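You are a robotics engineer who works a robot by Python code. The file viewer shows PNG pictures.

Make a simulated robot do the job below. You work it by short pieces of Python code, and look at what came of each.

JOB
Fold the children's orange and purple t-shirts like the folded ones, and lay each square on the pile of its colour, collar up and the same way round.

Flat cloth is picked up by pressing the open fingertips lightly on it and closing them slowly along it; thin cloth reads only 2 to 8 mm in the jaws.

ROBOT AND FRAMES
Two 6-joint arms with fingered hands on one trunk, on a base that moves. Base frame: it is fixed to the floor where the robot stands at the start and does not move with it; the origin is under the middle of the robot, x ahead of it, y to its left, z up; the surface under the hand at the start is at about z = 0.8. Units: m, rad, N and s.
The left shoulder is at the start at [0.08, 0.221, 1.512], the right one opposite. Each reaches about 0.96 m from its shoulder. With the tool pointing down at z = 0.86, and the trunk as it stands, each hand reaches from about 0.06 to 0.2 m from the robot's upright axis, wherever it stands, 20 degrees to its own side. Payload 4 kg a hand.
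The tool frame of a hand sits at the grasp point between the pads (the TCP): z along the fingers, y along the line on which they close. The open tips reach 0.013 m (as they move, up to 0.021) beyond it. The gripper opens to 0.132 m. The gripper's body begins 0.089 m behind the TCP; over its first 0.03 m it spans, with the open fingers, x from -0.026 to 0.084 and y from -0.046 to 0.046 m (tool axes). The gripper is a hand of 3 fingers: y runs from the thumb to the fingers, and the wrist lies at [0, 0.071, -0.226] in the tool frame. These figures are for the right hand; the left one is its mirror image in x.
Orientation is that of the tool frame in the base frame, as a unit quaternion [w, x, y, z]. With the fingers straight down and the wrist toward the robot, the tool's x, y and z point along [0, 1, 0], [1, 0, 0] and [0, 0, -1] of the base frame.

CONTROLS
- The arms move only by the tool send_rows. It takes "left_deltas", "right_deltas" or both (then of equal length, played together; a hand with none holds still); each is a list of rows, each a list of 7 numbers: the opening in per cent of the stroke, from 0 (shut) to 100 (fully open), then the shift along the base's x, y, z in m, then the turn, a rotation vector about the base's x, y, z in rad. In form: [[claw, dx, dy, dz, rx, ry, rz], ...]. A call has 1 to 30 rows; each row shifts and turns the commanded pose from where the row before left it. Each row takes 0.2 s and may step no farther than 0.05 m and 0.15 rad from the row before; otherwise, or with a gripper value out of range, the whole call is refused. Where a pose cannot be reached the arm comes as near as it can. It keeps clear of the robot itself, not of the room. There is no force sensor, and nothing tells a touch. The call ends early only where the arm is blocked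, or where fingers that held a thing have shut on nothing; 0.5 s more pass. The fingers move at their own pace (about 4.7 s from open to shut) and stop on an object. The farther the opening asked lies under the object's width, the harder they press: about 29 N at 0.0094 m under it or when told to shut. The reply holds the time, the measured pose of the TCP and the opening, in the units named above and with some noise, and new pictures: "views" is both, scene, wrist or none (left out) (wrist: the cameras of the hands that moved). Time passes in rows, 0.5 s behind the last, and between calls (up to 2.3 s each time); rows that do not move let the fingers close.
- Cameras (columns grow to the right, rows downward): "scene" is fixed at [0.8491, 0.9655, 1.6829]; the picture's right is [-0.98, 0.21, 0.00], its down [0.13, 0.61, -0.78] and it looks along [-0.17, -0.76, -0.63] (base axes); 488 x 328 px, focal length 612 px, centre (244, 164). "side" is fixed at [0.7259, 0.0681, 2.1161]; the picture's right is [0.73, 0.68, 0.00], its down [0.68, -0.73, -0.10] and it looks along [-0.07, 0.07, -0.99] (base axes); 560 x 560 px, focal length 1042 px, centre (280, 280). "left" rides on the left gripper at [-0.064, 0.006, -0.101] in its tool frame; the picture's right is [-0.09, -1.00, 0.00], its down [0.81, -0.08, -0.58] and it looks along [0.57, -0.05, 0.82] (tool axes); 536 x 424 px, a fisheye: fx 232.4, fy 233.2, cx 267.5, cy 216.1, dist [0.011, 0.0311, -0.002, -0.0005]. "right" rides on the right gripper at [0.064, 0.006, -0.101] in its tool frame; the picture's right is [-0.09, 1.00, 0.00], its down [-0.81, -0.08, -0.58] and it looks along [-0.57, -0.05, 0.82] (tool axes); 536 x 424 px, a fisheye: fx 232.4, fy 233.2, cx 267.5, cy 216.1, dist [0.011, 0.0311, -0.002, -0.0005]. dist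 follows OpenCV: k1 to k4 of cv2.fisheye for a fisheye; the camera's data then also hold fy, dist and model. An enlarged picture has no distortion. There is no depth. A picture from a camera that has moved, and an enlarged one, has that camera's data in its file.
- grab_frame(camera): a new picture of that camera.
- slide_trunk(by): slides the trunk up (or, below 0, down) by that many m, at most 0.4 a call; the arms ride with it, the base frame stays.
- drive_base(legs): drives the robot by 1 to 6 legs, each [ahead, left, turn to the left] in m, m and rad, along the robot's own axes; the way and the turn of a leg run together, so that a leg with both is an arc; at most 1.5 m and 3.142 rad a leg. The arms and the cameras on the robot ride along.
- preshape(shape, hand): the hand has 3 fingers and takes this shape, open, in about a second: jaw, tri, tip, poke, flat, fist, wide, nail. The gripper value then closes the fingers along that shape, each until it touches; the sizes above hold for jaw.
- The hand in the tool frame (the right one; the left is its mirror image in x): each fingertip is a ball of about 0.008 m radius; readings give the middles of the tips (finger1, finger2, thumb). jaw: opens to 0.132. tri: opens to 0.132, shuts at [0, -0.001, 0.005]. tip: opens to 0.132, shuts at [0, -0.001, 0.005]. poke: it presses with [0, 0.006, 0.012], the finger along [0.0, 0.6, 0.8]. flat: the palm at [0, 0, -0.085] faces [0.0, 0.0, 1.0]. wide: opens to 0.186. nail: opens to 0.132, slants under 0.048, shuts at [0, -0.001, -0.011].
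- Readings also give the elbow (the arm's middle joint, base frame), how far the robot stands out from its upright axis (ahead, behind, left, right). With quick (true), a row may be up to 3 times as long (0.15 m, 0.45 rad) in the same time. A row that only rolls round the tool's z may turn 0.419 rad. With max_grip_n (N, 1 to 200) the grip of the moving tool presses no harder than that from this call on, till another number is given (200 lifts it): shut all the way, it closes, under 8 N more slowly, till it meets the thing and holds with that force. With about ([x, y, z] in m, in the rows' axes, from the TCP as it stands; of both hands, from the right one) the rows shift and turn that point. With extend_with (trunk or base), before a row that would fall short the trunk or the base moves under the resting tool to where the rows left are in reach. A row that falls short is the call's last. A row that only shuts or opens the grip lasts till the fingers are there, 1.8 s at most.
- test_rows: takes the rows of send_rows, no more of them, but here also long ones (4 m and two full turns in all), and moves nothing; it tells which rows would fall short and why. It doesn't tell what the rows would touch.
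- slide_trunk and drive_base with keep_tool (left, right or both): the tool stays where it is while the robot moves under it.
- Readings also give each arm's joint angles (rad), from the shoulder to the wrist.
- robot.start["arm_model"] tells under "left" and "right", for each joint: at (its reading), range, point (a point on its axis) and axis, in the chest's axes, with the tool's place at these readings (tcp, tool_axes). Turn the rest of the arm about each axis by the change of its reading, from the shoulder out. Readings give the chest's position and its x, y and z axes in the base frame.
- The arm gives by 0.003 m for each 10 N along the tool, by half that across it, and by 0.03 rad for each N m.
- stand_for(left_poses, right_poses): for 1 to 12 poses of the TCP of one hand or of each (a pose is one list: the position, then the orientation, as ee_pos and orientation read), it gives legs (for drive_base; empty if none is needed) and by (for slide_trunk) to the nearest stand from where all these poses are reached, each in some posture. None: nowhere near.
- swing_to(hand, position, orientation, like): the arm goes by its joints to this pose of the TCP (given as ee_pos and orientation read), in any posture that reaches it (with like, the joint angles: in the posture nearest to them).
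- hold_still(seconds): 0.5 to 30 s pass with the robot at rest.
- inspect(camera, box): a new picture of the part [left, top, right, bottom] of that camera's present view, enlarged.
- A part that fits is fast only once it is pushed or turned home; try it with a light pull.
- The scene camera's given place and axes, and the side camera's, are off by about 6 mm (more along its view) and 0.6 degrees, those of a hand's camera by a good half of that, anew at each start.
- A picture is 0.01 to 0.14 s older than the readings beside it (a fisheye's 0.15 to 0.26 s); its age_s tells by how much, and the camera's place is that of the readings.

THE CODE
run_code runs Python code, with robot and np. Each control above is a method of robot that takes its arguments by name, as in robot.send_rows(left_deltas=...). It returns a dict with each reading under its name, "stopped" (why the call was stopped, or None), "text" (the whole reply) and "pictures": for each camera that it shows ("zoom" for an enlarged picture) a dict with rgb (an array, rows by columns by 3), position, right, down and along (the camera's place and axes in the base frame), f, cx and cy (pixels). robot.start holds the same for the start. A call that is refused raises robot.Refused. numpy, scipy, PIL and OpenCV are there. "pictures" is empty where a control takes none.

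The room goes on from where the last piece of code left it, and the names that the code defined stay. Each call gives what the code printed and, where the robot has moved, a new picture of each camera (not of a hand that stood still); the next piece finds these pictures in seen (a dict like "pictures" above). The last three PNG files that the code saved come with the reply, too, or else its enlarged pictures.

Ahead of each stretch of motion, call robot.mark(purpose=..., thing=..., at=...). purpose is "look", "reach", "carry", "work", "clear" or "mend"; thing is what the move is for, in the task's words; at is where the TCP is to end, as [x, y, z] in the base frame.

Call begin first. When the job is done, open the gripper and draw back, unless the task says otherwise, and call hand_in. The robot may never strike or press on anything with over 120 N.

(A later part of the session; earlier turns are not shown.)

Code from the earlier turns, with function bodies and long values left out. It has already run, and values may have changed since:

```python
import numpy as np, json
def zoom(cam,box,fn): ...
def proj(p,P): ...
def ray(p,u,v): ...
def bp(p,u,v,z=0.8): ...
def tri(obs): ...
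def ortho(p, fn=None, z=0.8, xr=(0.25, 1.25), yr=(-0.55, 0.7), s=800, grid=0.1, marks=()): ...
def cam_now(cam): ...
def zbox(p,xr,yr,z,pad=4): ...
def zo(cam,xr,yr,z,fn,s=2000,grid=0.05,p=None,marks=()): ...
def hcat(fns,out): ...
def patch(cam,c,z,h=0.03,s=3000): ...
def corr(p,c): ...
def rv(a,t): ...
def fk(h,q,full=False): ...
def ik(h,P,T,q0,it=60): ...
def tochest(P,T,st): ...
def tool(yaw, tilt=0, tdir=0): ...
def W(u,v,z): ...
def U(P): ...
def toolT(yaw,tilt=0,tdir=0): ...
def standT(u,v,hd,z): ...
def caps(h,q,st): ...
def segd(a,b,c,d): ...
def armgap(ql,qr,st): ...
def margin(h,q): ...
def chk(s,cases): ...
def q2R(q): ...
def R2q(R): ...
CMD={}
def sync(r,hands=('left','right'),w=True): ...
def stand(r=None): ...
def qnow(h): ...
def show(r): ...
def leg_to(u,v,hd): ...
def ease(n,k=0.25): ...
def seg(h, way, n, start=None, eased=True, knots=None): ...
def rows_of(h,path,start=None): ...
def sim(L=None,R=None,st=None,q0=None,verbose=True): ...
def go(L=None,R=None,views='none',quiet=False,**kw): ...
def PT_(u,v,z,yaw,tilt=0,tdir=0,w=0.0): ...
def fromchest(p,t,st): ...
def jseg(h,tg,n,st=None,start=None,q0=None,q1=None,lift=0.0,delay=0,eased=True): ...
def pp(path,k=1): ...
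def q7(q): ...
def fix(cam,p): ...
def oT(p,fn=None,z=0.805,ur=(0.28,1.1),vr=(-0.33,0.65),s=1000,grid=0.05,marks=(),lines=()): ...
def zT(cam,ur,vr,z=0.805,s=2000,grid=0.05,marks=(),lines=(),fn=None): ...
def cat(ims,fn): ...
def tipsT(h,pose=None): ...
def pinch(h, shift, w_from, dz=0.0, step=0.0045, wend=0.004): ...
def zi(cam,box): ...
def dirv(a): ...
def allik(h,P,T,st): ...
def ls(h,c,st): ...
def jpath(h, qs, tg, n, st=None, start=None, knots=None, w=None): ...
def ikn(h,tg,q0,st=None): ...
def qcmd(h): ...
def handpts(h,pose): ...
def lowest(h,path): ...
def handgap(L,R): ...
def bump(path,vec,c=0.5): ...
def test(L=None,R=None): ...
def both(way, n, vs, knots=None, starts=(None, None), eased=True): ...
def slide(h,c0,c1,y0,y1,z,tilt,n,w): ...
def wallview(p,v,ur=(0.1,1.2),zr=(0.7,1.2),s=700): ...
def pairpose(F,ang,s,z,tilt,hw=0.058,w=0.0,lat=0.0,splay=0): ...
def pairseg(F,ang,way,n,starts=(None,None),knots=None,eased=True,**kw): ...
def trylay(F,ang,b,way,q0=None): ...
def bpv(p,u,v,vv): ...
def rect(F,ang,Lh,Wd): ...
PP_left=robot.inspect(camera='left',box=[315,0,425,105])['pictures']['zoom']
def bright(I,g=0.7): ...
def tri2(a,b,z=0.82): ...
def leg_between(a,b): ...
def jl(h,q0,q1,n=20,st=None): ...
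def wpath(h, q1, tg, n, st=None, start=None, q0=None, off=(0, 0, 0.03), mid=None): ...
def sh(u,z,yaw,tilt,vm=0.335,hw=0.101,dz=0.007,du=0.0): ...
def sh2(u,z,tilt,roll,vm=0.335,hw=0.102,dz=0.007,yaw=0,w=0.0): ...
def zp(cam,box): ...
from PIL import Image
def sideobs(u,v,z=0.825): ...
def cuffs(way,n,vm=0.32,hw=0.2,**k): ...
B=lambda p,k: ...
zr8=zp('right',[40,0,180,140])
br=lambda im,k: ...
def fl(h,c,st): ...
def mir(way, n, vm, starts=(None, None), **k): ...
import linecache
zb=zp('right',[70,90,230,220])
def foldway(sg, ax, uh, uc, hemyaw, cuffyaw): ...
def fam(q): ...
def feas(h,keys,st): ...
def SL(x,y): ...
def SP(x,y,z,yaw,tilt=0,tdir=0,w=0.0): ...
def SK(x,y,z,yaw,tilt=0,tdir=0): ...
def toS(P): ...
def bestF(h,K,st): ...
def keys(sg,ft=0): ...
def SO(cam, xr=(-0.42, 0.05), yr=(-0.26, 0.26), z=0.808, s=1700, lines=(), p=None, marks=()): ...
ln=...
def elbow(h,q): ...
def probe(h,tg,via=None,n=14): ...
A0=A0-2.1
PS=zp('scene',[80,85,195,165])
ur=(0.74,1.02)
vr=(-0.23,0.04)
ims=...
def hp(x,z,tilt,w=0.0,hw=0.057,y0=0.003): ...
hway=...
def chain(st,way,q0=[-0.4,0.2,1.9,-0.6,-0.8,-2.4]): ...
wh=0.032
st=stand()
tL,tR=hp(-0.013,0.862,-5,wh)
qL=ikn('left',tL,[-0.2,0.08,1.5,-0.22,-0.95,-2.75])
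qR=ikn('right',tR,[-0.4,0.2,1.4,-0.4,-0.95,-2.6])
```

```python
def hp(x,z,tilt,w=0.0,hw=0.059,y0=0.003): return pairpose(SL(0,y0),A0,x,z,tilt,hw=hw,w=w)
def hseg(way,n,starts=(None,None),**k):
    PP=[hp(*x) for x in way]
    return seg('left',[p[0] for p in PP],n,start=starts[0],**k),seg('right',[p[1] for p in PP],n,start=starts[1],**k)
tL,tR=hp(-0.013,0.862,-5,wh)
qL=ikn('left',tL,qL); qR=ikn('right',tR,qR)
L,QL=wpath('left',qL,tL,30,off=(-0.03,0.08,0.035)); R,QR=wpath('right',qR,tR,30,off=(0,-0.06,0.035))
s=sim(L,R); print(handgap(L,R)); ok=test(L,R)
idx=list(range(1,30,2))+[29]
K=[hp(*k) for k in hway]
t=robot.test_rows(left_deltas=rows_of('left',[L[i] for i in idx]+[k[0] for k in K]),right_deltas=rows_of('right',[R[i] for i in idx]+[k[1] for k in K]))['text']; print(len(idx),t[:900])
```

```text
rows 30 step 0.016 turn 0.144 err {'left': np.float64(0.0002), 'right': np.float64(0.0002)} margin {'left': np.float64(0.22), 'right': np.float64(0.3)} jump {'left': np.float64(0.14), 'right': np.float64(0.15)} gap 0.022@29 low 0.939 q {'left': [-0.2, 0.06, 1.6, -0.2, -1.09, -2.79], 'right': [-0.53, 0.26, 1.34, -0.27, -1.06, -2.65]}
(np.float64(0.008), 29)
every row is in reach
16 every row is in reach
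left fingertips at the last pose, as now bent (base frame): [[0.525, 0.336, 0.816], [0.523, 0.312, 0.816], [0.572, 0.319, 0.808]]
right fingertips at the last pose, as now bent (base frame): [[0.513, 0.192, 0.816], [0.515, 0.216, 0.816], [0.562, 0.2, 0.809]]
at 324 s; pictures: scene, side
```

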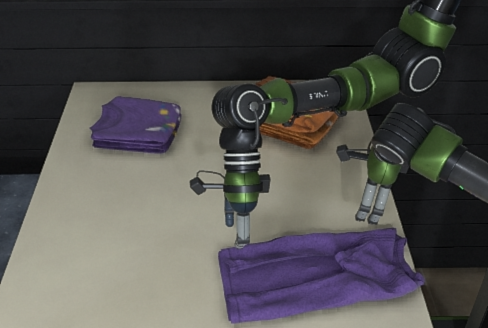

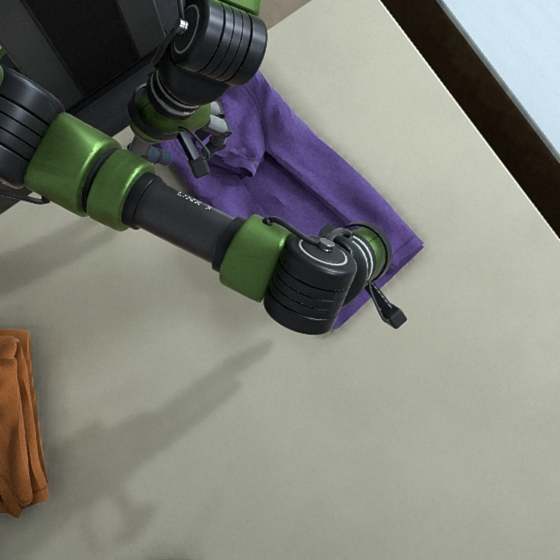

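```python
robot.mark(purpose='reach',thing='purple t-shirt, hem corners',at=hp(-0.013,0.8145,-5)[1][0].tolist())
r=go(L,R)
cat([SO('left',(-0.12,0.04),(-0.04,0.12),s=3200,marks=tipsT('left')),SO('right',(-0.12,0.04),(-0.12,0.04),s=3200,marks=tipsT('right'))],'hands.png')
```

```text
t 330.5 stopped None base [0.1721, 0.2675, -0.194] chest z 1.4698
  left uvz [0.6459 0.4422 0.8613] err [ 0.0011  0.0006 -0.0007] rot 0.004 w 0.0327 q [-0.2   0.06  1.6  -0.2  -1.08 -2.79] tips [[-0.0124, 0.0237, 0.0048], [0.0119, 0.0237, 0.0051], [0.0001, -0.0246, 0.0047]]
  right uvz [0.6584 0.3238 0.8618] err [ 0.0003 -0.0006 -0.0002] rot 0.004 w 0.0316 q [-0.53  0.26  1.35 -0.28 -1.06 -2.65] tips [[0.0122, 0.0236, 0.0062], [-0.0122, 0.0243, 0.0057], [-0.0004, -0.0249, 0.004]]
at 330 s; pictures: scene, right, left, side, hands.png
```

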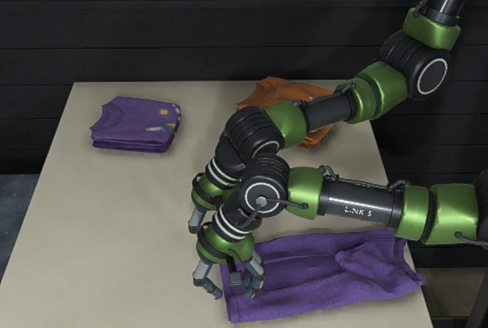

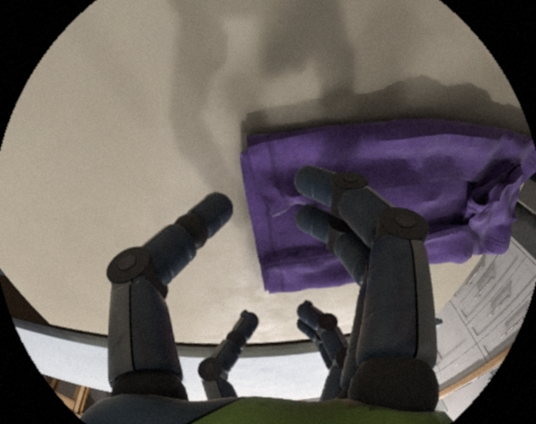

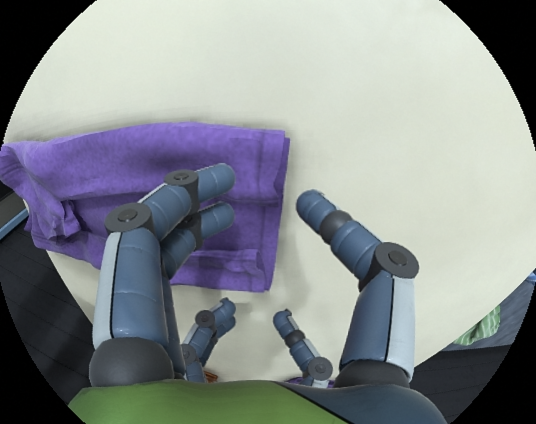

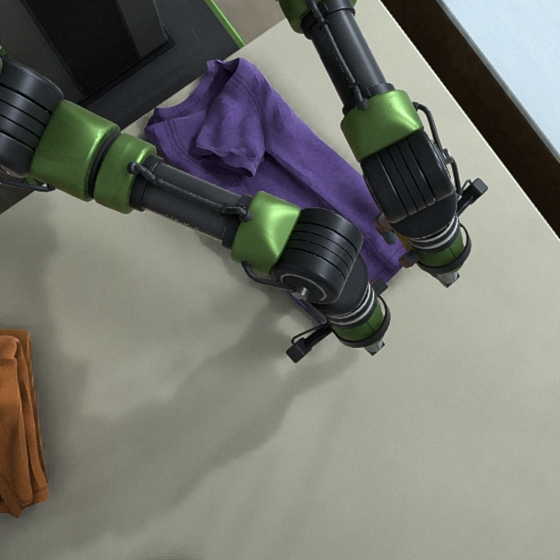

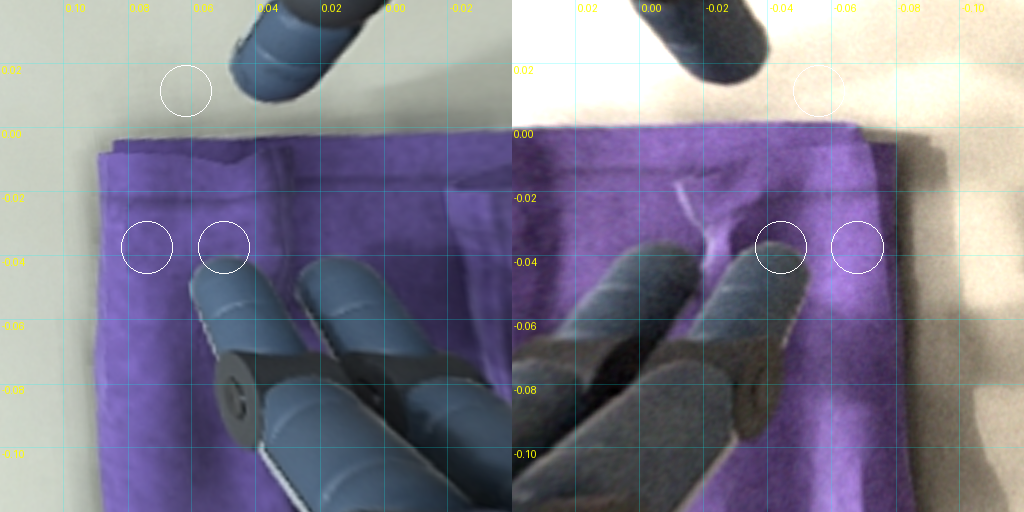

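```python
L=seg('left',[hp(-0.017,0.8152,-5,wh)[0]],6); R=seg('right',[hp(-0.0135,0.8150,-5,wh)[1]],6)
r=go(L,R,quiet=True)
robot.mark(purpose='work',thing='purple t-shirt: pinch the hem corners',at=hp(-0.027,0.815,-5)[1][0].tolist())
L=pinch('left',-0.9*dirv(A0),wh); R=pinch('right',-0.9*dirv(A0),wh)
r=go(L,R)
print(toS(U(CMD['left'][0])),toS(U(CMD['right'][0])))
cat([zi('left',[190,110,350,270]),br(zi('right',[190,110,350,270]),1.6)],'hands.png')
cat([SO('side',yr=(-0.15,0.15),lines=ln,s=1700),SO('scene',yr=(-0.15,0.15),lines=ln,s=1700)],'zs.png')
```

```text
t 334.3 stopped None base [0.1721, 0.2675, -0.194] chest z 1.4699
  left uvz [0.6308 0.4403 0.8157] err [0.0026 0.0006 0.0005] rot 0.004 w 0.0097 q [-0.21  0.04  1.5  -0.22 -0.96 -2.74] tips [[-0.0118, 0.0076, 0.0031], [0.012, 0.0068, 0.0026], [-0.0005, -0.0039, -0.001]]
  right uvz [0.6464 0.3225 0.8153] err [ 0.0013 -0.0004  0.0003] rot 0.005 w 0.0095 q [-0.55  0.25  1.23 -0.31 -0.93 -2.6 ] tips [[0.0116, 0.0067, 0.0033], [-0.0124, 0.0064, 0.0031], [-0.0001, -0.0045, -0.0016]]
[-0.0296  0.062 ] [-0.0261 -0.056 ]
at 334 s; pictures: scene, right, left, side, hands.png, zs.png
```

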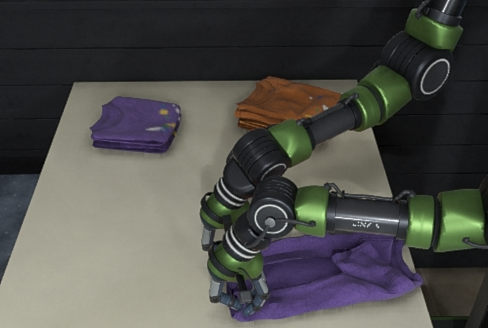

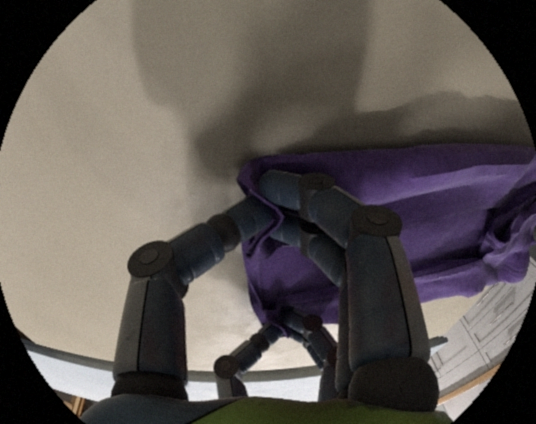

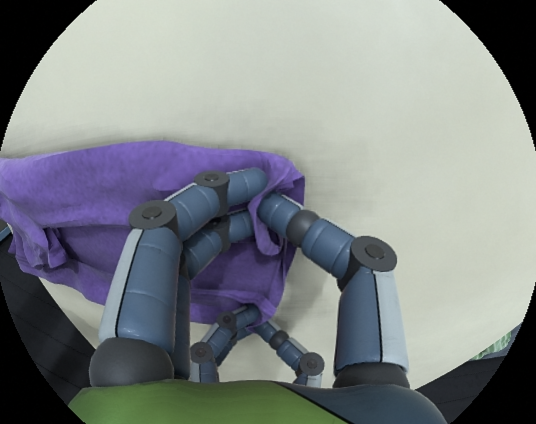

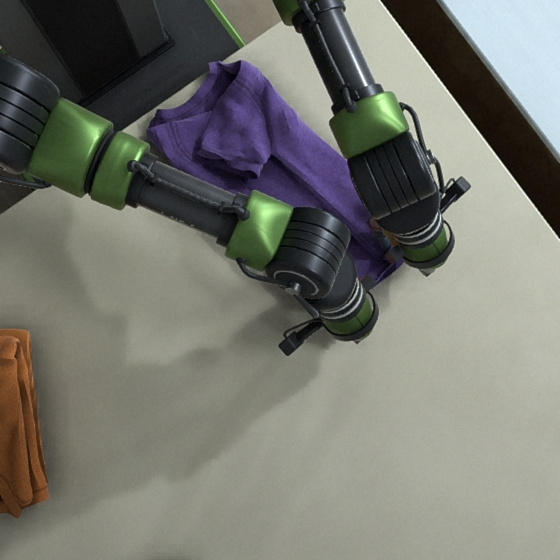

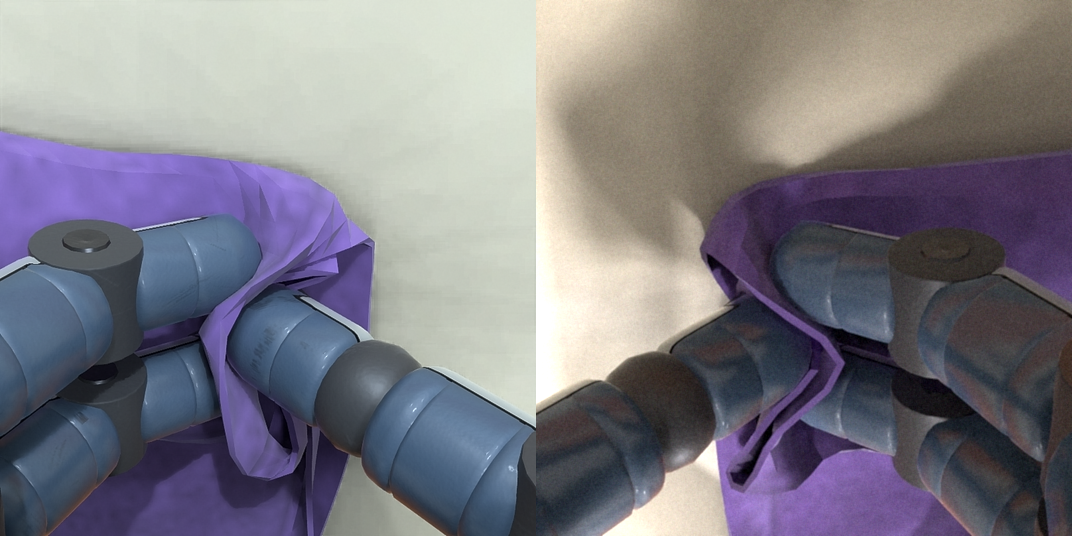

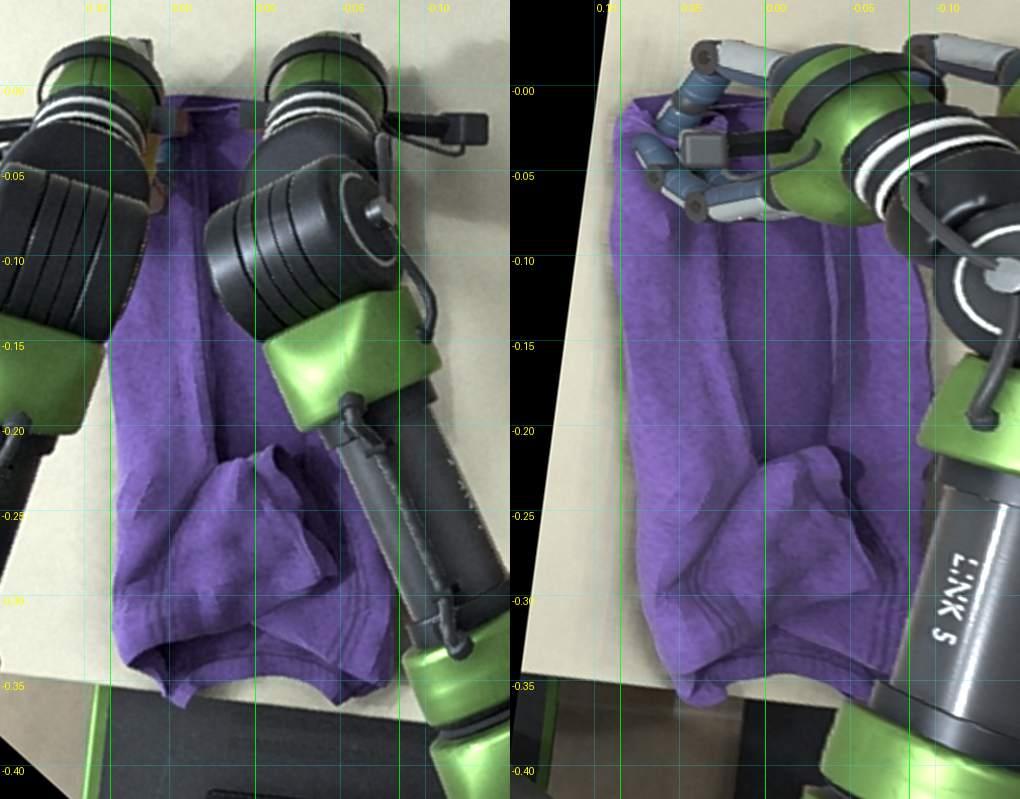

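```python
L=seg('left',[hp(-0.040,0.855,-5)[0]],5); R=seg('right',[hp(-0.037,0.855,-5)[1]],5)
robot.mark(purpose='work',thing='purple t-shirt: fold it in half',at=hp(-0.32,0.85,14)[1][0].tolist())
r=go(L,R)
cat([zi('left',[190,110,350,290]),br(zi('right',[180,150,350,360]),1.6),br(zi('scene',[195,240,295,328]),1.3)],'hands.png')
```

```text
t 335.8 stopped None base [0.1721, 0.2675, -0.194] chest z 1.4698
  left uvz [0.6194 0.4389 0.8536] err [ 0.0015  0.0003 -0.0014] rot 0.002 w 0.0078 q [-0.22  0.    1.66 -0.21 -1.08 -2.76] tips [[-0.0118, 0.0076, 0.0031], [0.012, 0.0068, 0.0026], [-0.0005, -0.0039, -0.001]]
  right uvz [0.6345 0.321  0.8543] err [ 0.0002 -0.0006 -0.0007] rot 0.004 w 0.0078 q [-0.56  0.2   1.41 -0.29 -1.06 -2.63] tips [[0.0116, 0.0067, 0.0033], [-0.0128, 0.0059, 0.0036], [-0.0001, -0.0045, -0.0016]]
at 336 s; pictures: scene, right, left, side, hands.png
```

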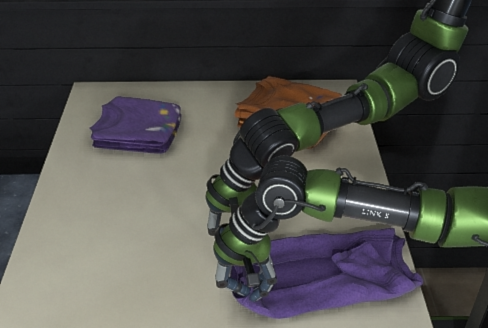

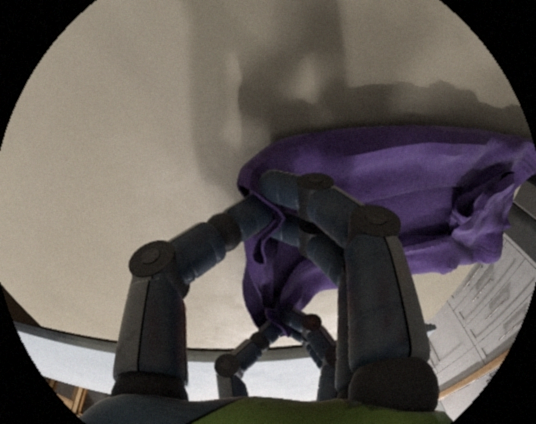

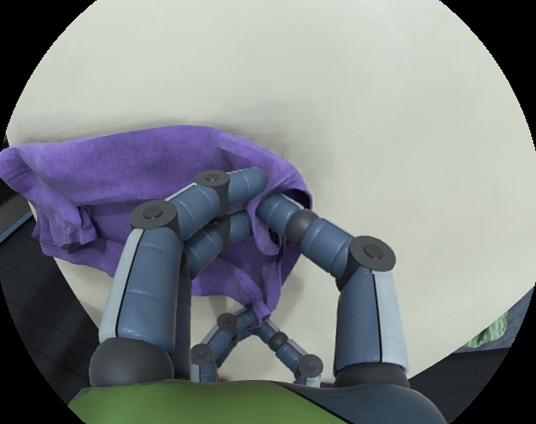

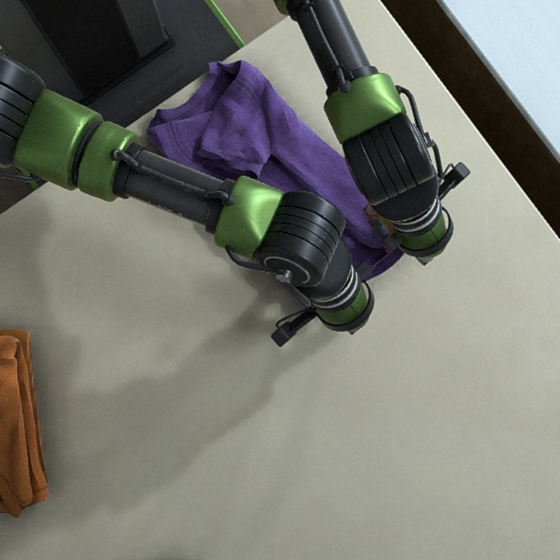

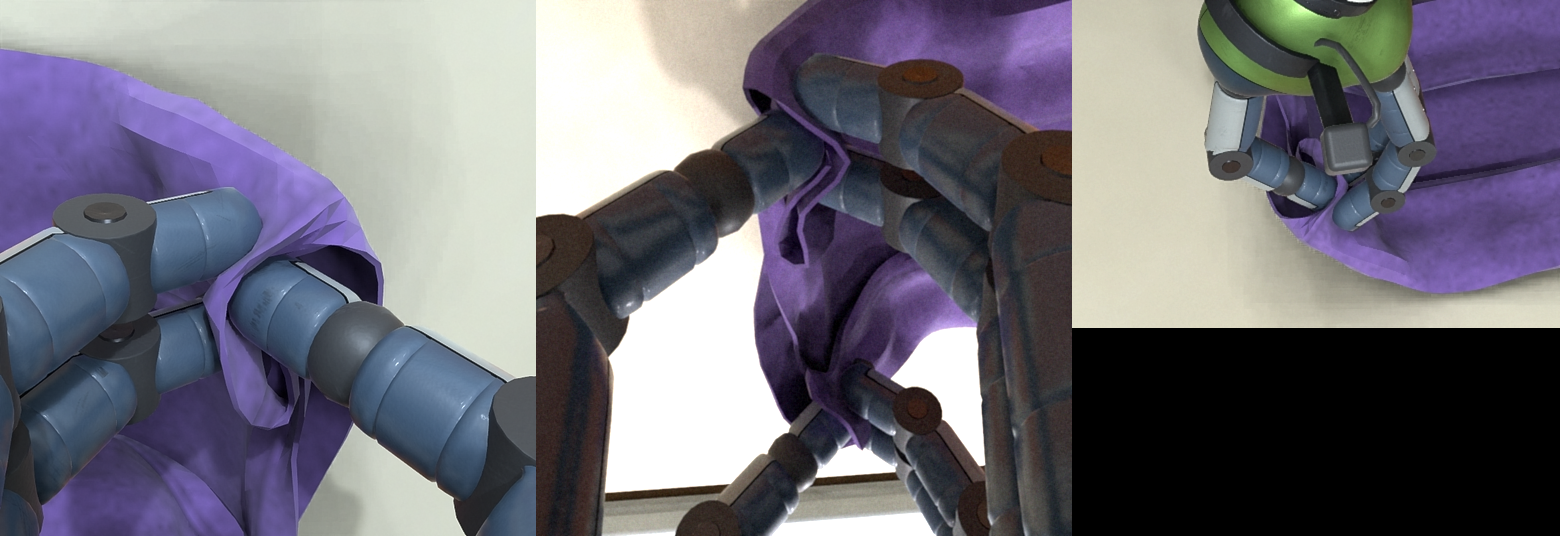

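```python
def hseg2(way,n,starts=(None,None),dx=0.003,**k):
    return seg('left',[hp(*x)[0] for x in way],n,start=starts[0],**k),seg('right',[hp(x[0]+dx,*x[1:])[1] for x in way],n,start=starts[1],**k)
L,R=hseg2([(-0.078,0.905,-2),(-0.128,0.935,2),(-0.187,0.944,7),(-0.252,0.921,12),(-0.298,0.868,16)],17)
s=sim(L,R); print(handgap(L,R))
if s['ok'] and test(L,R):
    r=go(L,R)
    cat([SO('side',yr=(-0.15,0.15),xr=(-0.42,-0.08),lines=ln,s=2000,z=0.82),SO('scene',yr=(-0.15,0.15),xr=(-0.42,-0.08),lines=ln,s=2000,z=0.815)],'zs.png')
    br(zi('scene',[290,200,450,320]),1.3).resize((976,656),Image.BICUBIC).save('o2.png')
```

```text
rows 17 step 0.024 turn 0.034 err {'left': np.float64(0.0002), 'right': np.float64(0.0002)} margin {'left': np.float64(0.24), 'right': np.float64(0.37)} jump {'left': np.float64(0.17), 'right': np.float64(0.11)} gap 0.022@2 low 0.938 q {'left': [-1.29, -0.68, 2.1, -0.99, -1.35, -1.54], 'right': [-1.33, -0.46, 1.99, -0.95, -1.26, -1.74]}
(np.float64(0.008), 11)
every row is in reach
t 340.0 stopped None base [0.1721, 0.2675, -0.194] chest z 1.4698
  left uvz [0.3625 0.41   0.867 ] err [ 0.0009  0.0006 -0.001 ] rot 0.004 w 0.0076 q [-1.27 -0.68  2.1  -1.   -1.32 -1.55] tips [[-0.0118, 0.0076, 0.0031], [0.012, 0.0068, 0.0026], [-0.0003, -0.0031, -0.001]]
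  right uvz [0.3783 0.2922 0.8681] err [ 0.0003 -0.0003  0.0001] rot 0.004 w 0.0073 q [-1.31 -0.46  1.99 -0.95 -1.24 -1.76] tips [[0.0119, 0.0062, 0.0027], [-0.0128, 0.0059, 0.0036], [-0.0001, -0.0045, -0.0016]]
at 340 s; pictures: scene, right, left, side, zs.png, o2.png
```

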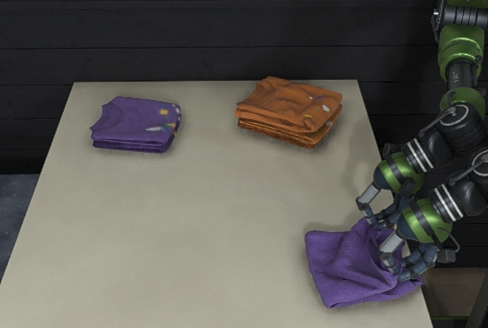

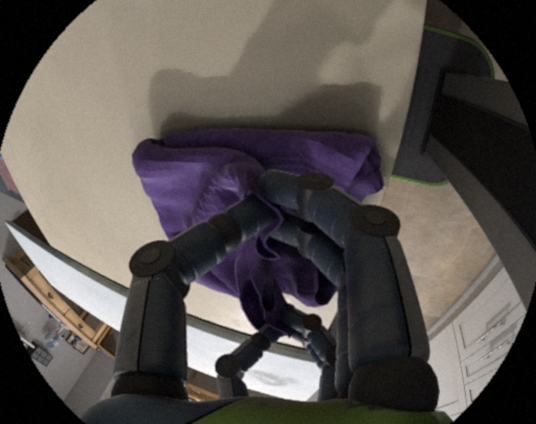

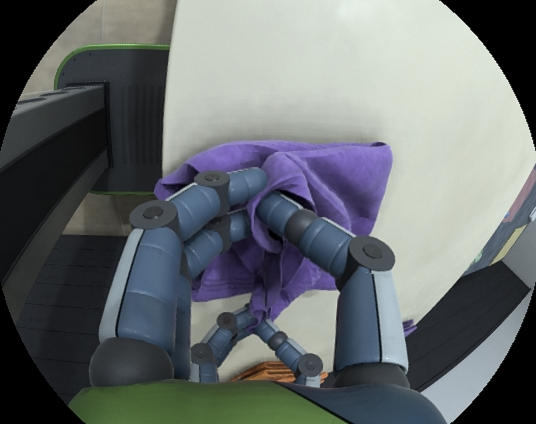

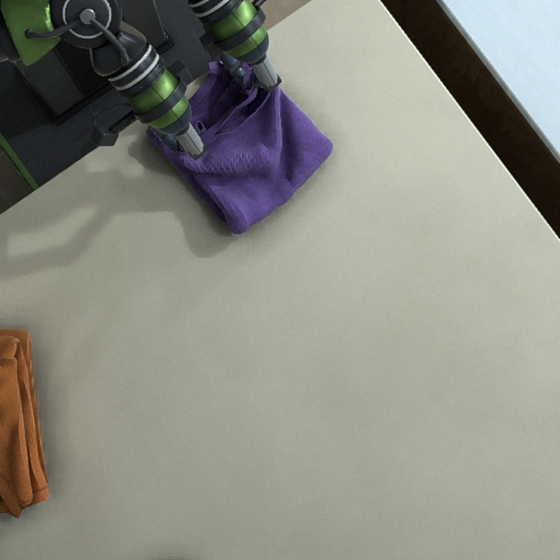

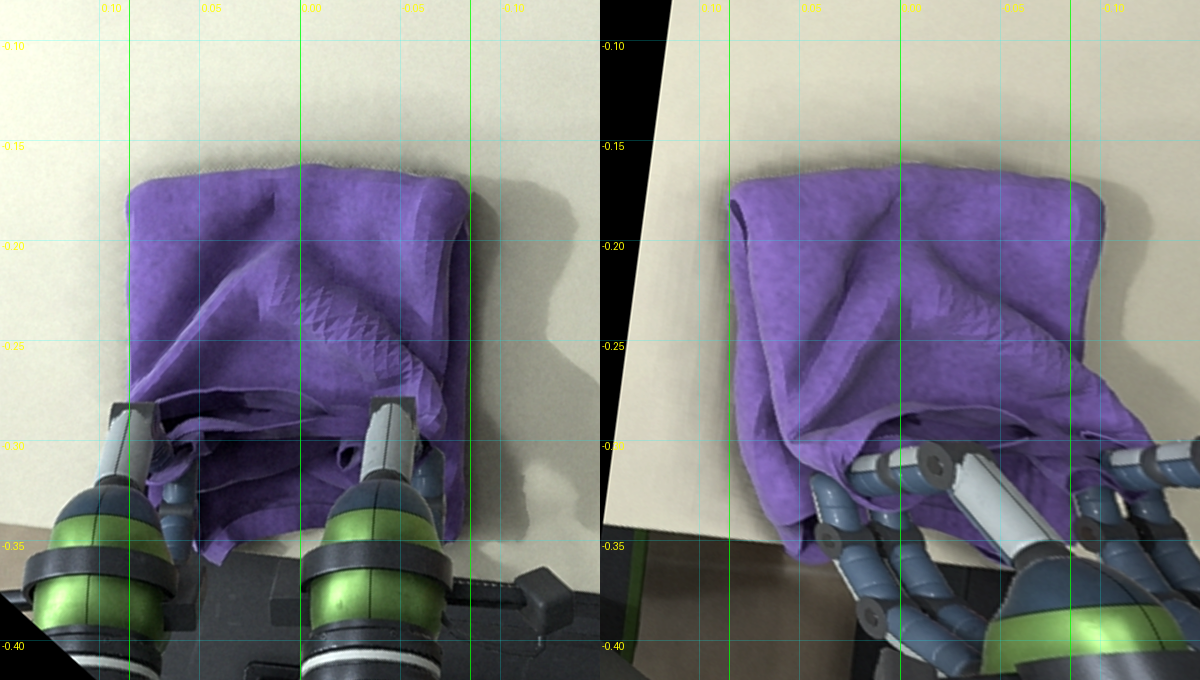

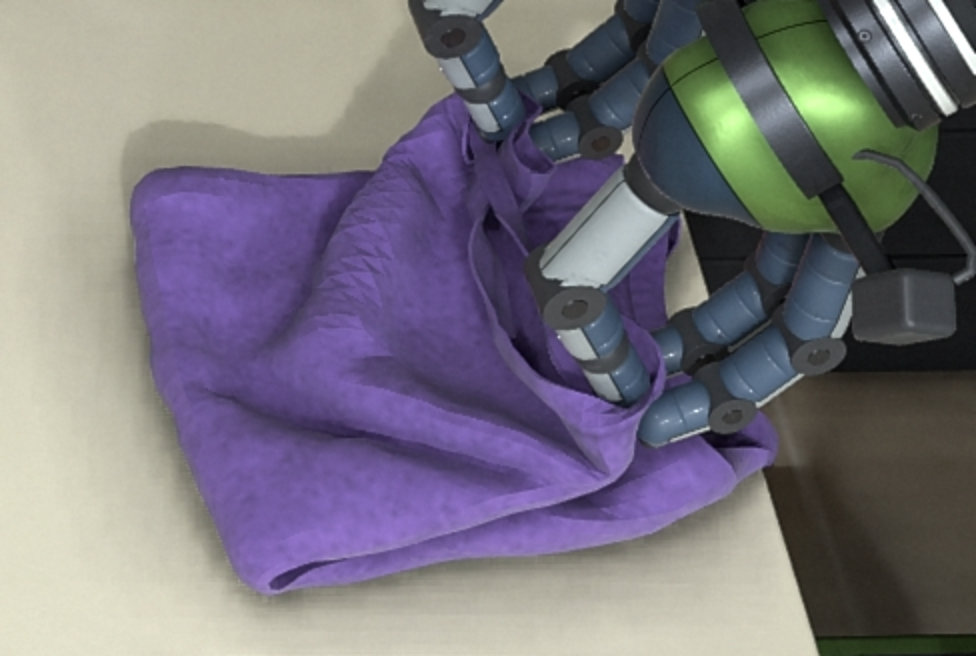

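```python
L,R=hseg2([(-0.317,0.846,14)],5)
s=sim(L,R)
if s['ok'] and test(L,R):
    r=go(L,R)
    cat([SO('side',yr=(-0.15,0.15),xr=(-0.42,-0.08),lines=ln,s=2000,z=0.82),SO('scene',yr=(-0.15,0.15),xr=(-0.42,-0.08),lines=ln,s=2000,z=0.815)],'zs.png')
    br(zi('scene',[290,200,450,320]),1.3).resize((976,656),Image.BICUBIC).save('o2.png')
```

```text
rows 5 step 0.007 turn 0.009 err {'left': np.float64(0.0002), 'right': np.float64(0.0002)} margin {'left': np.float64(0.48), 'right': np.float64(0.49)} jump {'left': np.float64(0.04), 'right': np.float64(0.03)} gap 0.022@4 low 0.919 q {'left': [-1.39, -0.67, 2.04, -0.96, -1.4, -1.45], 'right': [-1.38, -0.46, 1.94, -0.94, -1.27, -1.67]}
every row is in reach
t 341.4 stopped None base [0.1721, 0.2675, -0.194] chest z 1.4698
  left uvz [0.3438 0.4076 0.845 ] err [ 0.0011  0.0004 -0.001 ] rot 0.001 w 0.0076 q [-1.36 -0.67  2.04 -0.96 -1.38 -1.46] tips [[-0.0118, 0.0076, 0.0031], [0.012, 0.0068, 0.0026], [-0.0003, -0.0031, -0.001]]
  right uvz [0.3595 0.2902 0.8459] err [ 0.0005 -0.0001 -0.0001] rot 0.005 w 0.0073 q [-1.37 -0.46  1.94 -0.94 -1.27 -1.68] tips [[0.0119, 0.0062, 0.0027], [-0.0128, 0.0059, 0.0036], [-0.0001, -0.0045, -0.0016]]
at 342 s; pictures: scene, right, left, side, zs.png, o2.png
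```

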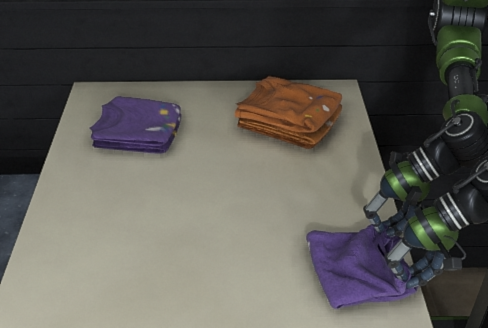

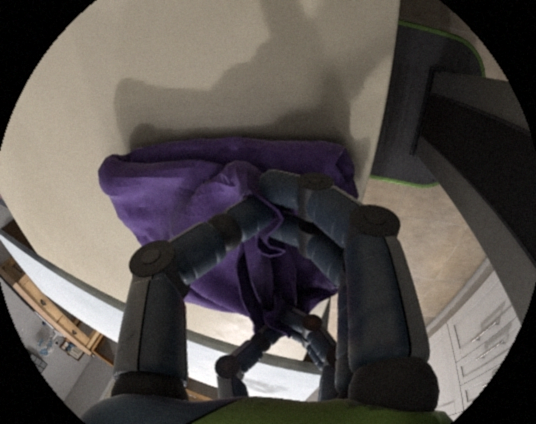

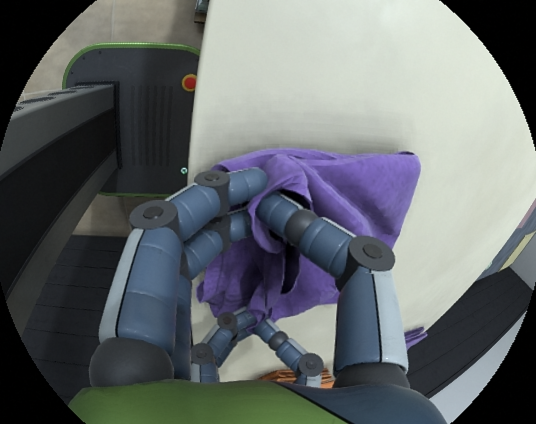

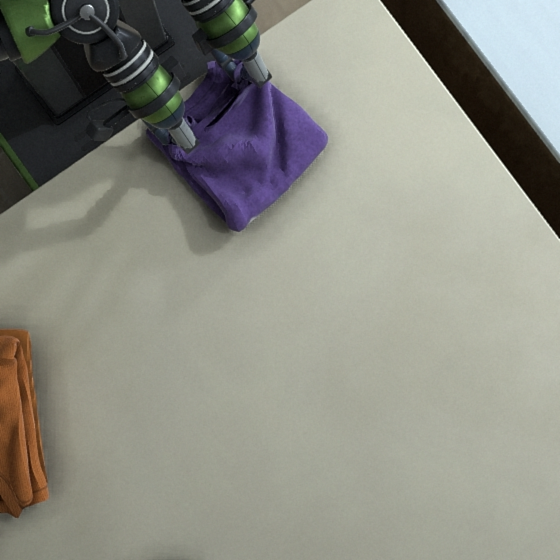

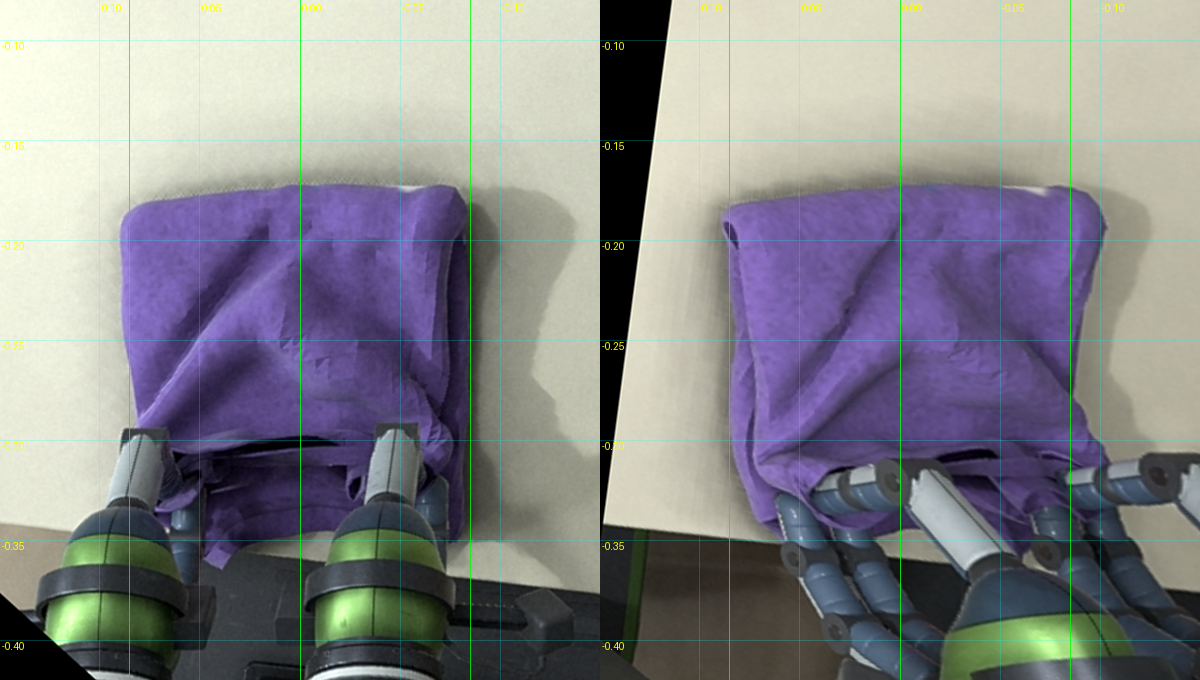

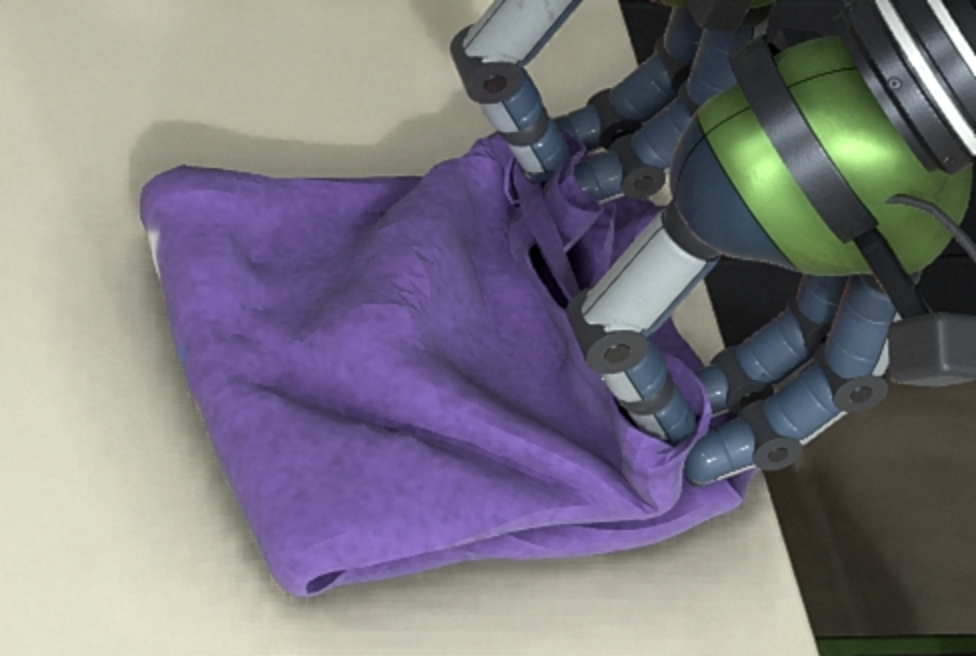

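```python
wo=0.034
L=[(*CMD['left'][:2],wo)]; R=[(*CMD['right'][:2],wo)]
a,b=hseg2([(-0.332,0.846,4,wo)],4,eased=False); L+=a; R+=b
a,b=hseg2([(-0.346,0.845,0,wo),(-0.385,0.842,0,wo),(-0.385,0.895,6,wo),(-0.33,0.915,4,wo)],16,starts=(L[-1],R[-1]),knots=[0,0.17,0.5,0.76,1]); L+=a; R+=b
s=sim(L,R); print(handgap(L,R))
if s['ok'] and test(L,R):
    robot.mark(purpose='work',thing='purple t-shirt: smooth the hem',at=hp(-0.385,0.842,0)[1][0].tolist())
    r=go(L,R)
    cat([SO('side',yr=(-0.15,0.15),xr=(-0.42,-0.08),lines=ln,s=2000,z=0.82),SO('scene',yr=(-0.15,0.15),xr=(-0.42,-0.08),lines=ln,s=2000,z=0.815)],'zs.png')
    br(zi('scene',[290,200,450,320]),1.3).resize((976,656),Image.BICUBIC).save('o2.png')
```

```text
rows 21 step 0.020 turn 0.044 err {'left': np.float64(0.0002), 'right': np.float64(0.0002)} margin {'left': np.float64(0.19), 'right': np.float64(0.31)} jump {'left': np.float64(0.15), 'right': np.float64(0.09)} gap 0.022@20 low 0.919 q {'left': [-1.2, -0.7, 2.31, -0.74, -1.42, -1.79], 'right': [-1.27, -0.45, 2.19, -0.7, -1.42, -1.98]}
(np.float64(0.008), 5)
every row is in reach
t 347.8 stopped None base [0.1721, 0.2675, -0.194] chest z 1.4698
  left uvz [0.3311 0.4063 0.9144] err [ 0.0013  0.0005 -0.0006] rot 0.003 w 0.0332 q [-1.18 -0.7   2.31 -0.74 -1.41 -1.8 ] tips [[-0.0119, 0.0245, 0.0057], [0.0113, 0.0248, 0.0062], [0.0006, -0.0255, 0.0048]]
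  right uvz [0.3466 0.2886 0.9148] err [ 0.0004 -0.0002 -0.0002] rot 0.003 w 0.0332 q [-1.26 -0.45  2.19 -0.7  -1.4  -1.99] tips [[0.0113, 0.0254, 0.0057], [-0.0121, 0.0253, 0.006], [-0.0008, -0.027, 0.0043]]
at 348 s; pictures: scene, right, left, side, zs.png, o2.png
```

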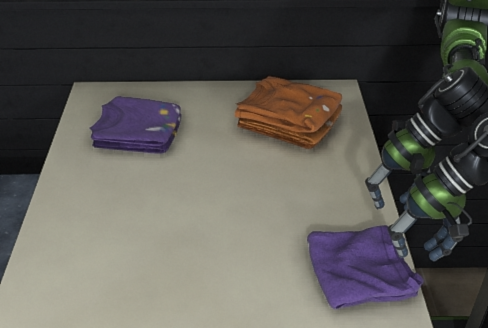

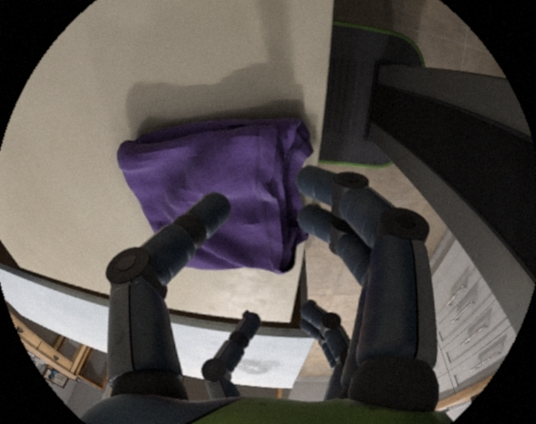

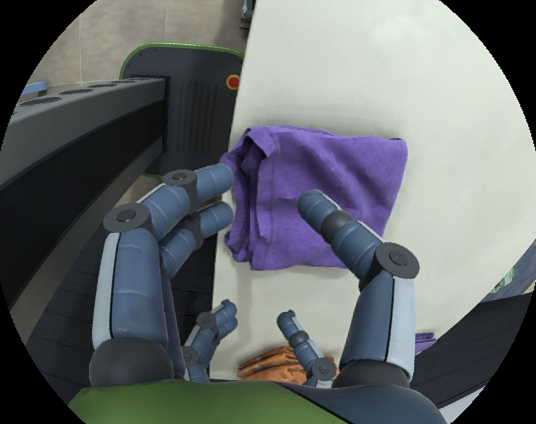

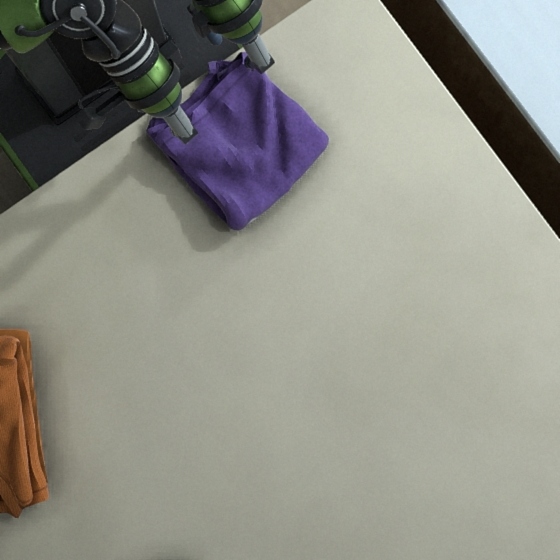

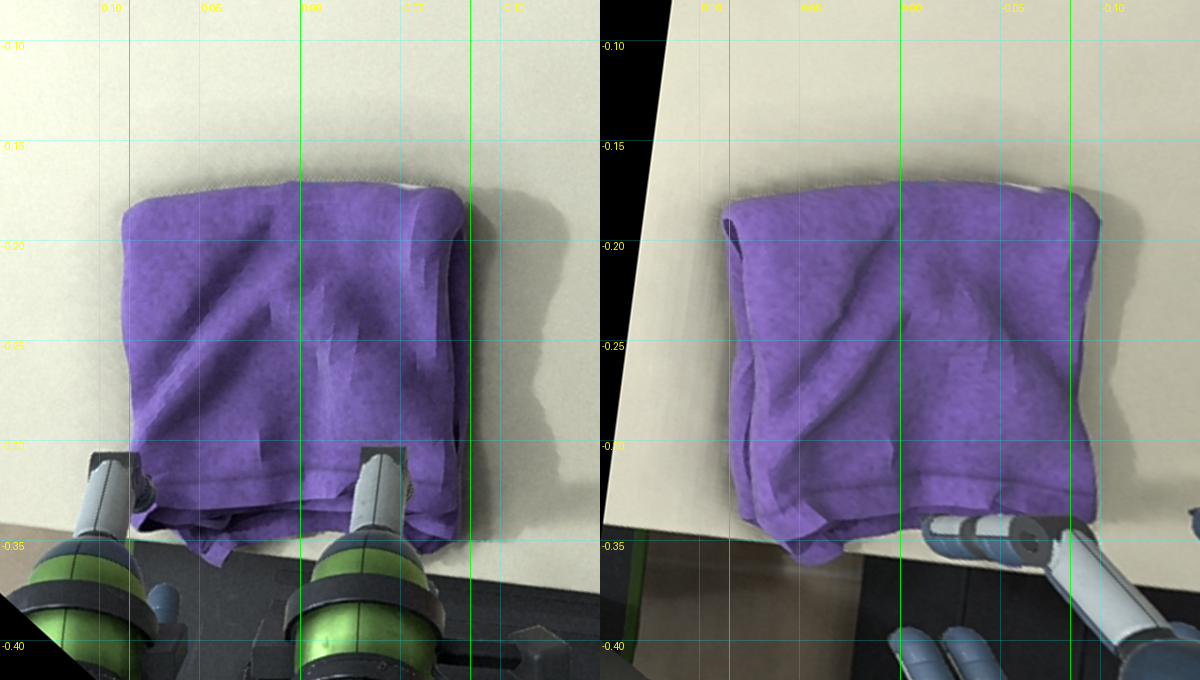

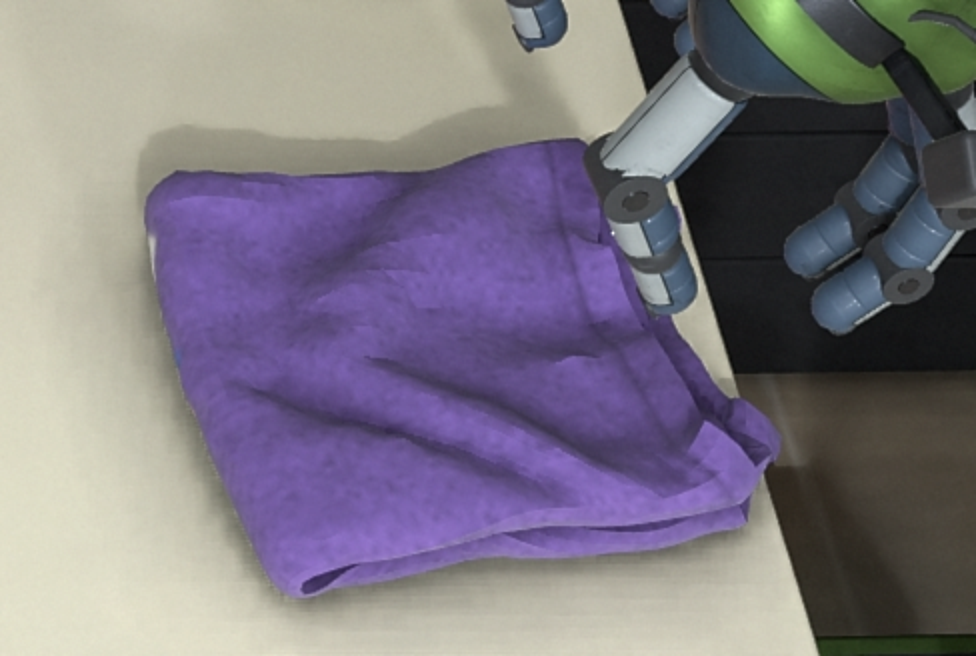

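```python
FP=np.array([0.781,-0.081]); AP=-10.5
lway=[(0.17,1.04,27),(0.232,1.022,28),(0.228,0.99,30),(0.18,0.978,33),(0.105,0.93,40),(0.05,0.888,45),(0.02,0.866,47),(-0.04,0.878,45),(-0.06,0.94,35)]
def chainP(st):
    out={}
    for i,h in enumerate(('left','right')):
        try: q=ikn(h,pairpose(FP,AP,*lway[0],hw=0.059)[i],[-0.4,0.5,1.4,-0.6,-0.5,-2.4],st)
        except AssertionError: return 'no start '+h
        if q[3]<-1.7 or q[4]>0: return 'wrong family '+h+str(np.round(q,2))
        Q=[q]; prev=pairpose(FP,AP,*lway[0],hw=0.059)[i]
        for k in lway[1:]:
            t=pairpose(FP,AP,*k,hw=0.059)[i]
            for p in seg(h,[t],3,start=prev,eased=False):
                q,e=ik(h,*tochest(p[0],p[1],st),q)
                if e>0.002: return ('fail',h,k)
                Q.append(q)
            prev=t
        out[h]=np.array(Q)
    return out
def lowO(h,Q,st):
    m=9
    for q in Q:
        for a,b2,rad in caps(h,q,st)[:3]:
            for s_ in np.linspace(0,1,8):
                x=U(a+(b2-a)*s_)
                if 0.33<x[0]<0.68 and -0.29<x[1]<0.05: m=min(m,x[2]-rad)
    return round(float(m),3)
for cz in (1.40,1.47):
  for bu,bv,hd in [(0.12,0.15,-20),(0.16,0.15,-20),(0.20,0.15,-20),(0.16,0.08,-14),(0.20,0.08,-14),(0.20,0.22,-26),(0.23,0.12,-12)]:
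    st=standT(bu,bv,hd,cz); o=chainP(st)
    if isinstance(o,dict):
        print(cz,bu,bv,hd,{h:round(float(min(margin(h,q) for q in o[h])),2) for h in o},'gap',round(min(armgap(a,b,st) for a,b in zip(o['left'],o['right'])),3),'low',lowO('left',o['left'],st),lowO('right',o['right'],st),np.round(o['left'][3],2),np.round(o['right'][3],2),np.round(o['left'][18],2),np.round(o['right'][18],2))
    else: print(cz,bu,bv,hd,o)
```

```text
1.4 0.12 0.15 -20 ('fail', 'left', (0.228, 0.99, 30))
1.4 0.16 0.15 -20 {'left': 0.43, 'right': 0.0} gap 0.022 low 0.91 0.908 [-0.24  0.86  0.82 -0.66 -0.64 -2.42] [-0.25  0.99  0.58 -0.21 -0.39 -2.91] [-0.48  0.15  1.34 -1.6  -0.65 -1.5 ] [-0.31  0.12  1.37 -1.74 -0.14 -1.39]
1.4 0.2 0.15 -20 no start right
1.4 0.16 0.08 -14 {'left': 0.31, 'right': 0.14} gap 0.022 low 0.91 0.908 [-0.26  0.81  0.92 -0.52 -0.63 -2.59] [-0.25  0.84  0.87 -0.34 -0.55 -2.78] [-0.46  0.08  1.42 -1.59 -0.52 -1.52] [-0.37  0.06  1.45 -1.6  -0.31 -1.52]
1.4 0.2 0.08 -14 {'left': 0.31, 'right': 0.11} gap 0.022 low 0.91 0.908 [-0.29  0.69  1.15 -0.49 -0.73 -2.62] [-0.25  0.69  1.14 -0.28 -0.67 -2.84] [-0.53 -0.    1.51 -1.56 -0.59 -1.55] [-0.39 -0.05  1.57 -1.56 -0.33 -1.56]
1.4 0.2 0.22 -26 no start right
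1.4 0.23 0.12 -12 {'left': 0.4, 'right': 0.01} gap 0.022 low 0.91 0.908 [-0.41  0.7   1.12 -0.59 -0.76 -2.51] [-0.14  0.58  1.34 -0.16 -0.74 -2.98] [-0.68  0.04  1.46 -1.56 -0.71 -1.53] [-0.24 -0.16  1.68 -1.56 -0.21 -1.57]
1.47 0.12 0.15 -20 ('fail', 'left', (0.232, 1.022, 28))
1.47 0.16 0.15 -20 ('fail', 'right', (0.232, 1.022, 28))
1.47 0.2 0.15 -20 {'left': 0.56, 'right': 0.01} gap 0.022 low 0.91 0.908 [-0.28  0.73  0.87 -0.78 -0.6  -2.27] [-0.25  0.8   0.74 -0.21 -0.36 -2.91] [-0.55  0.13  1.14 -1.82 -0.75 -1.19] [-0.3   0.06  1.23 -2.59 -0.26 -0.53]
1.47 0.16 0.08 -14 {'left': 0.43, 'right': 0.22} gap 0.022 low 0.91 0.908 [-0.26  0.83  0.67 -0.74 -0.45 -2.33] [-0.25  0.87  0.6  -0.55 -0.34 -2.55] [-0.46  0.14  1.13 -1.96 -0.57 -1.09] [-0.37  0.12  1.16 -2.2  -0.39 -0.89]
1.47 0.2 0.08 -14 {'left': 0.42, 'right': 0.18} gap 0.022 low 0.91 0.908 [-0.29  0.67  0.97 -0.63 -0.57 -2.45] [-0.25  0.67  0.96 -0.38 -0.49 -2.73] [-0.53  0.05  1.24 -1.88 -0.62 -1.16] [-0.39  0.    1.3  -2.13 -0.39 -0.96]
1.47 0.2 0.22 -26 no start right
1.47 0.23 0.12 -12 {'left': 0.53, 'right': 0.05} gap 0.022 low 0.91 0.908 [-0.41  0.69  0.93 -0.74 -0.61 -2.32] [-0.14  0.55  1.18 -0.21 -0.56 -2.92] [-0.68  0.1   1.18 -1.82 -0.74 -1.2 ] [-0.24 -0.11  1.42 -2.33 -0.3  -0.78]
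at 348 s; pictures: none, as the robot has not moved
```

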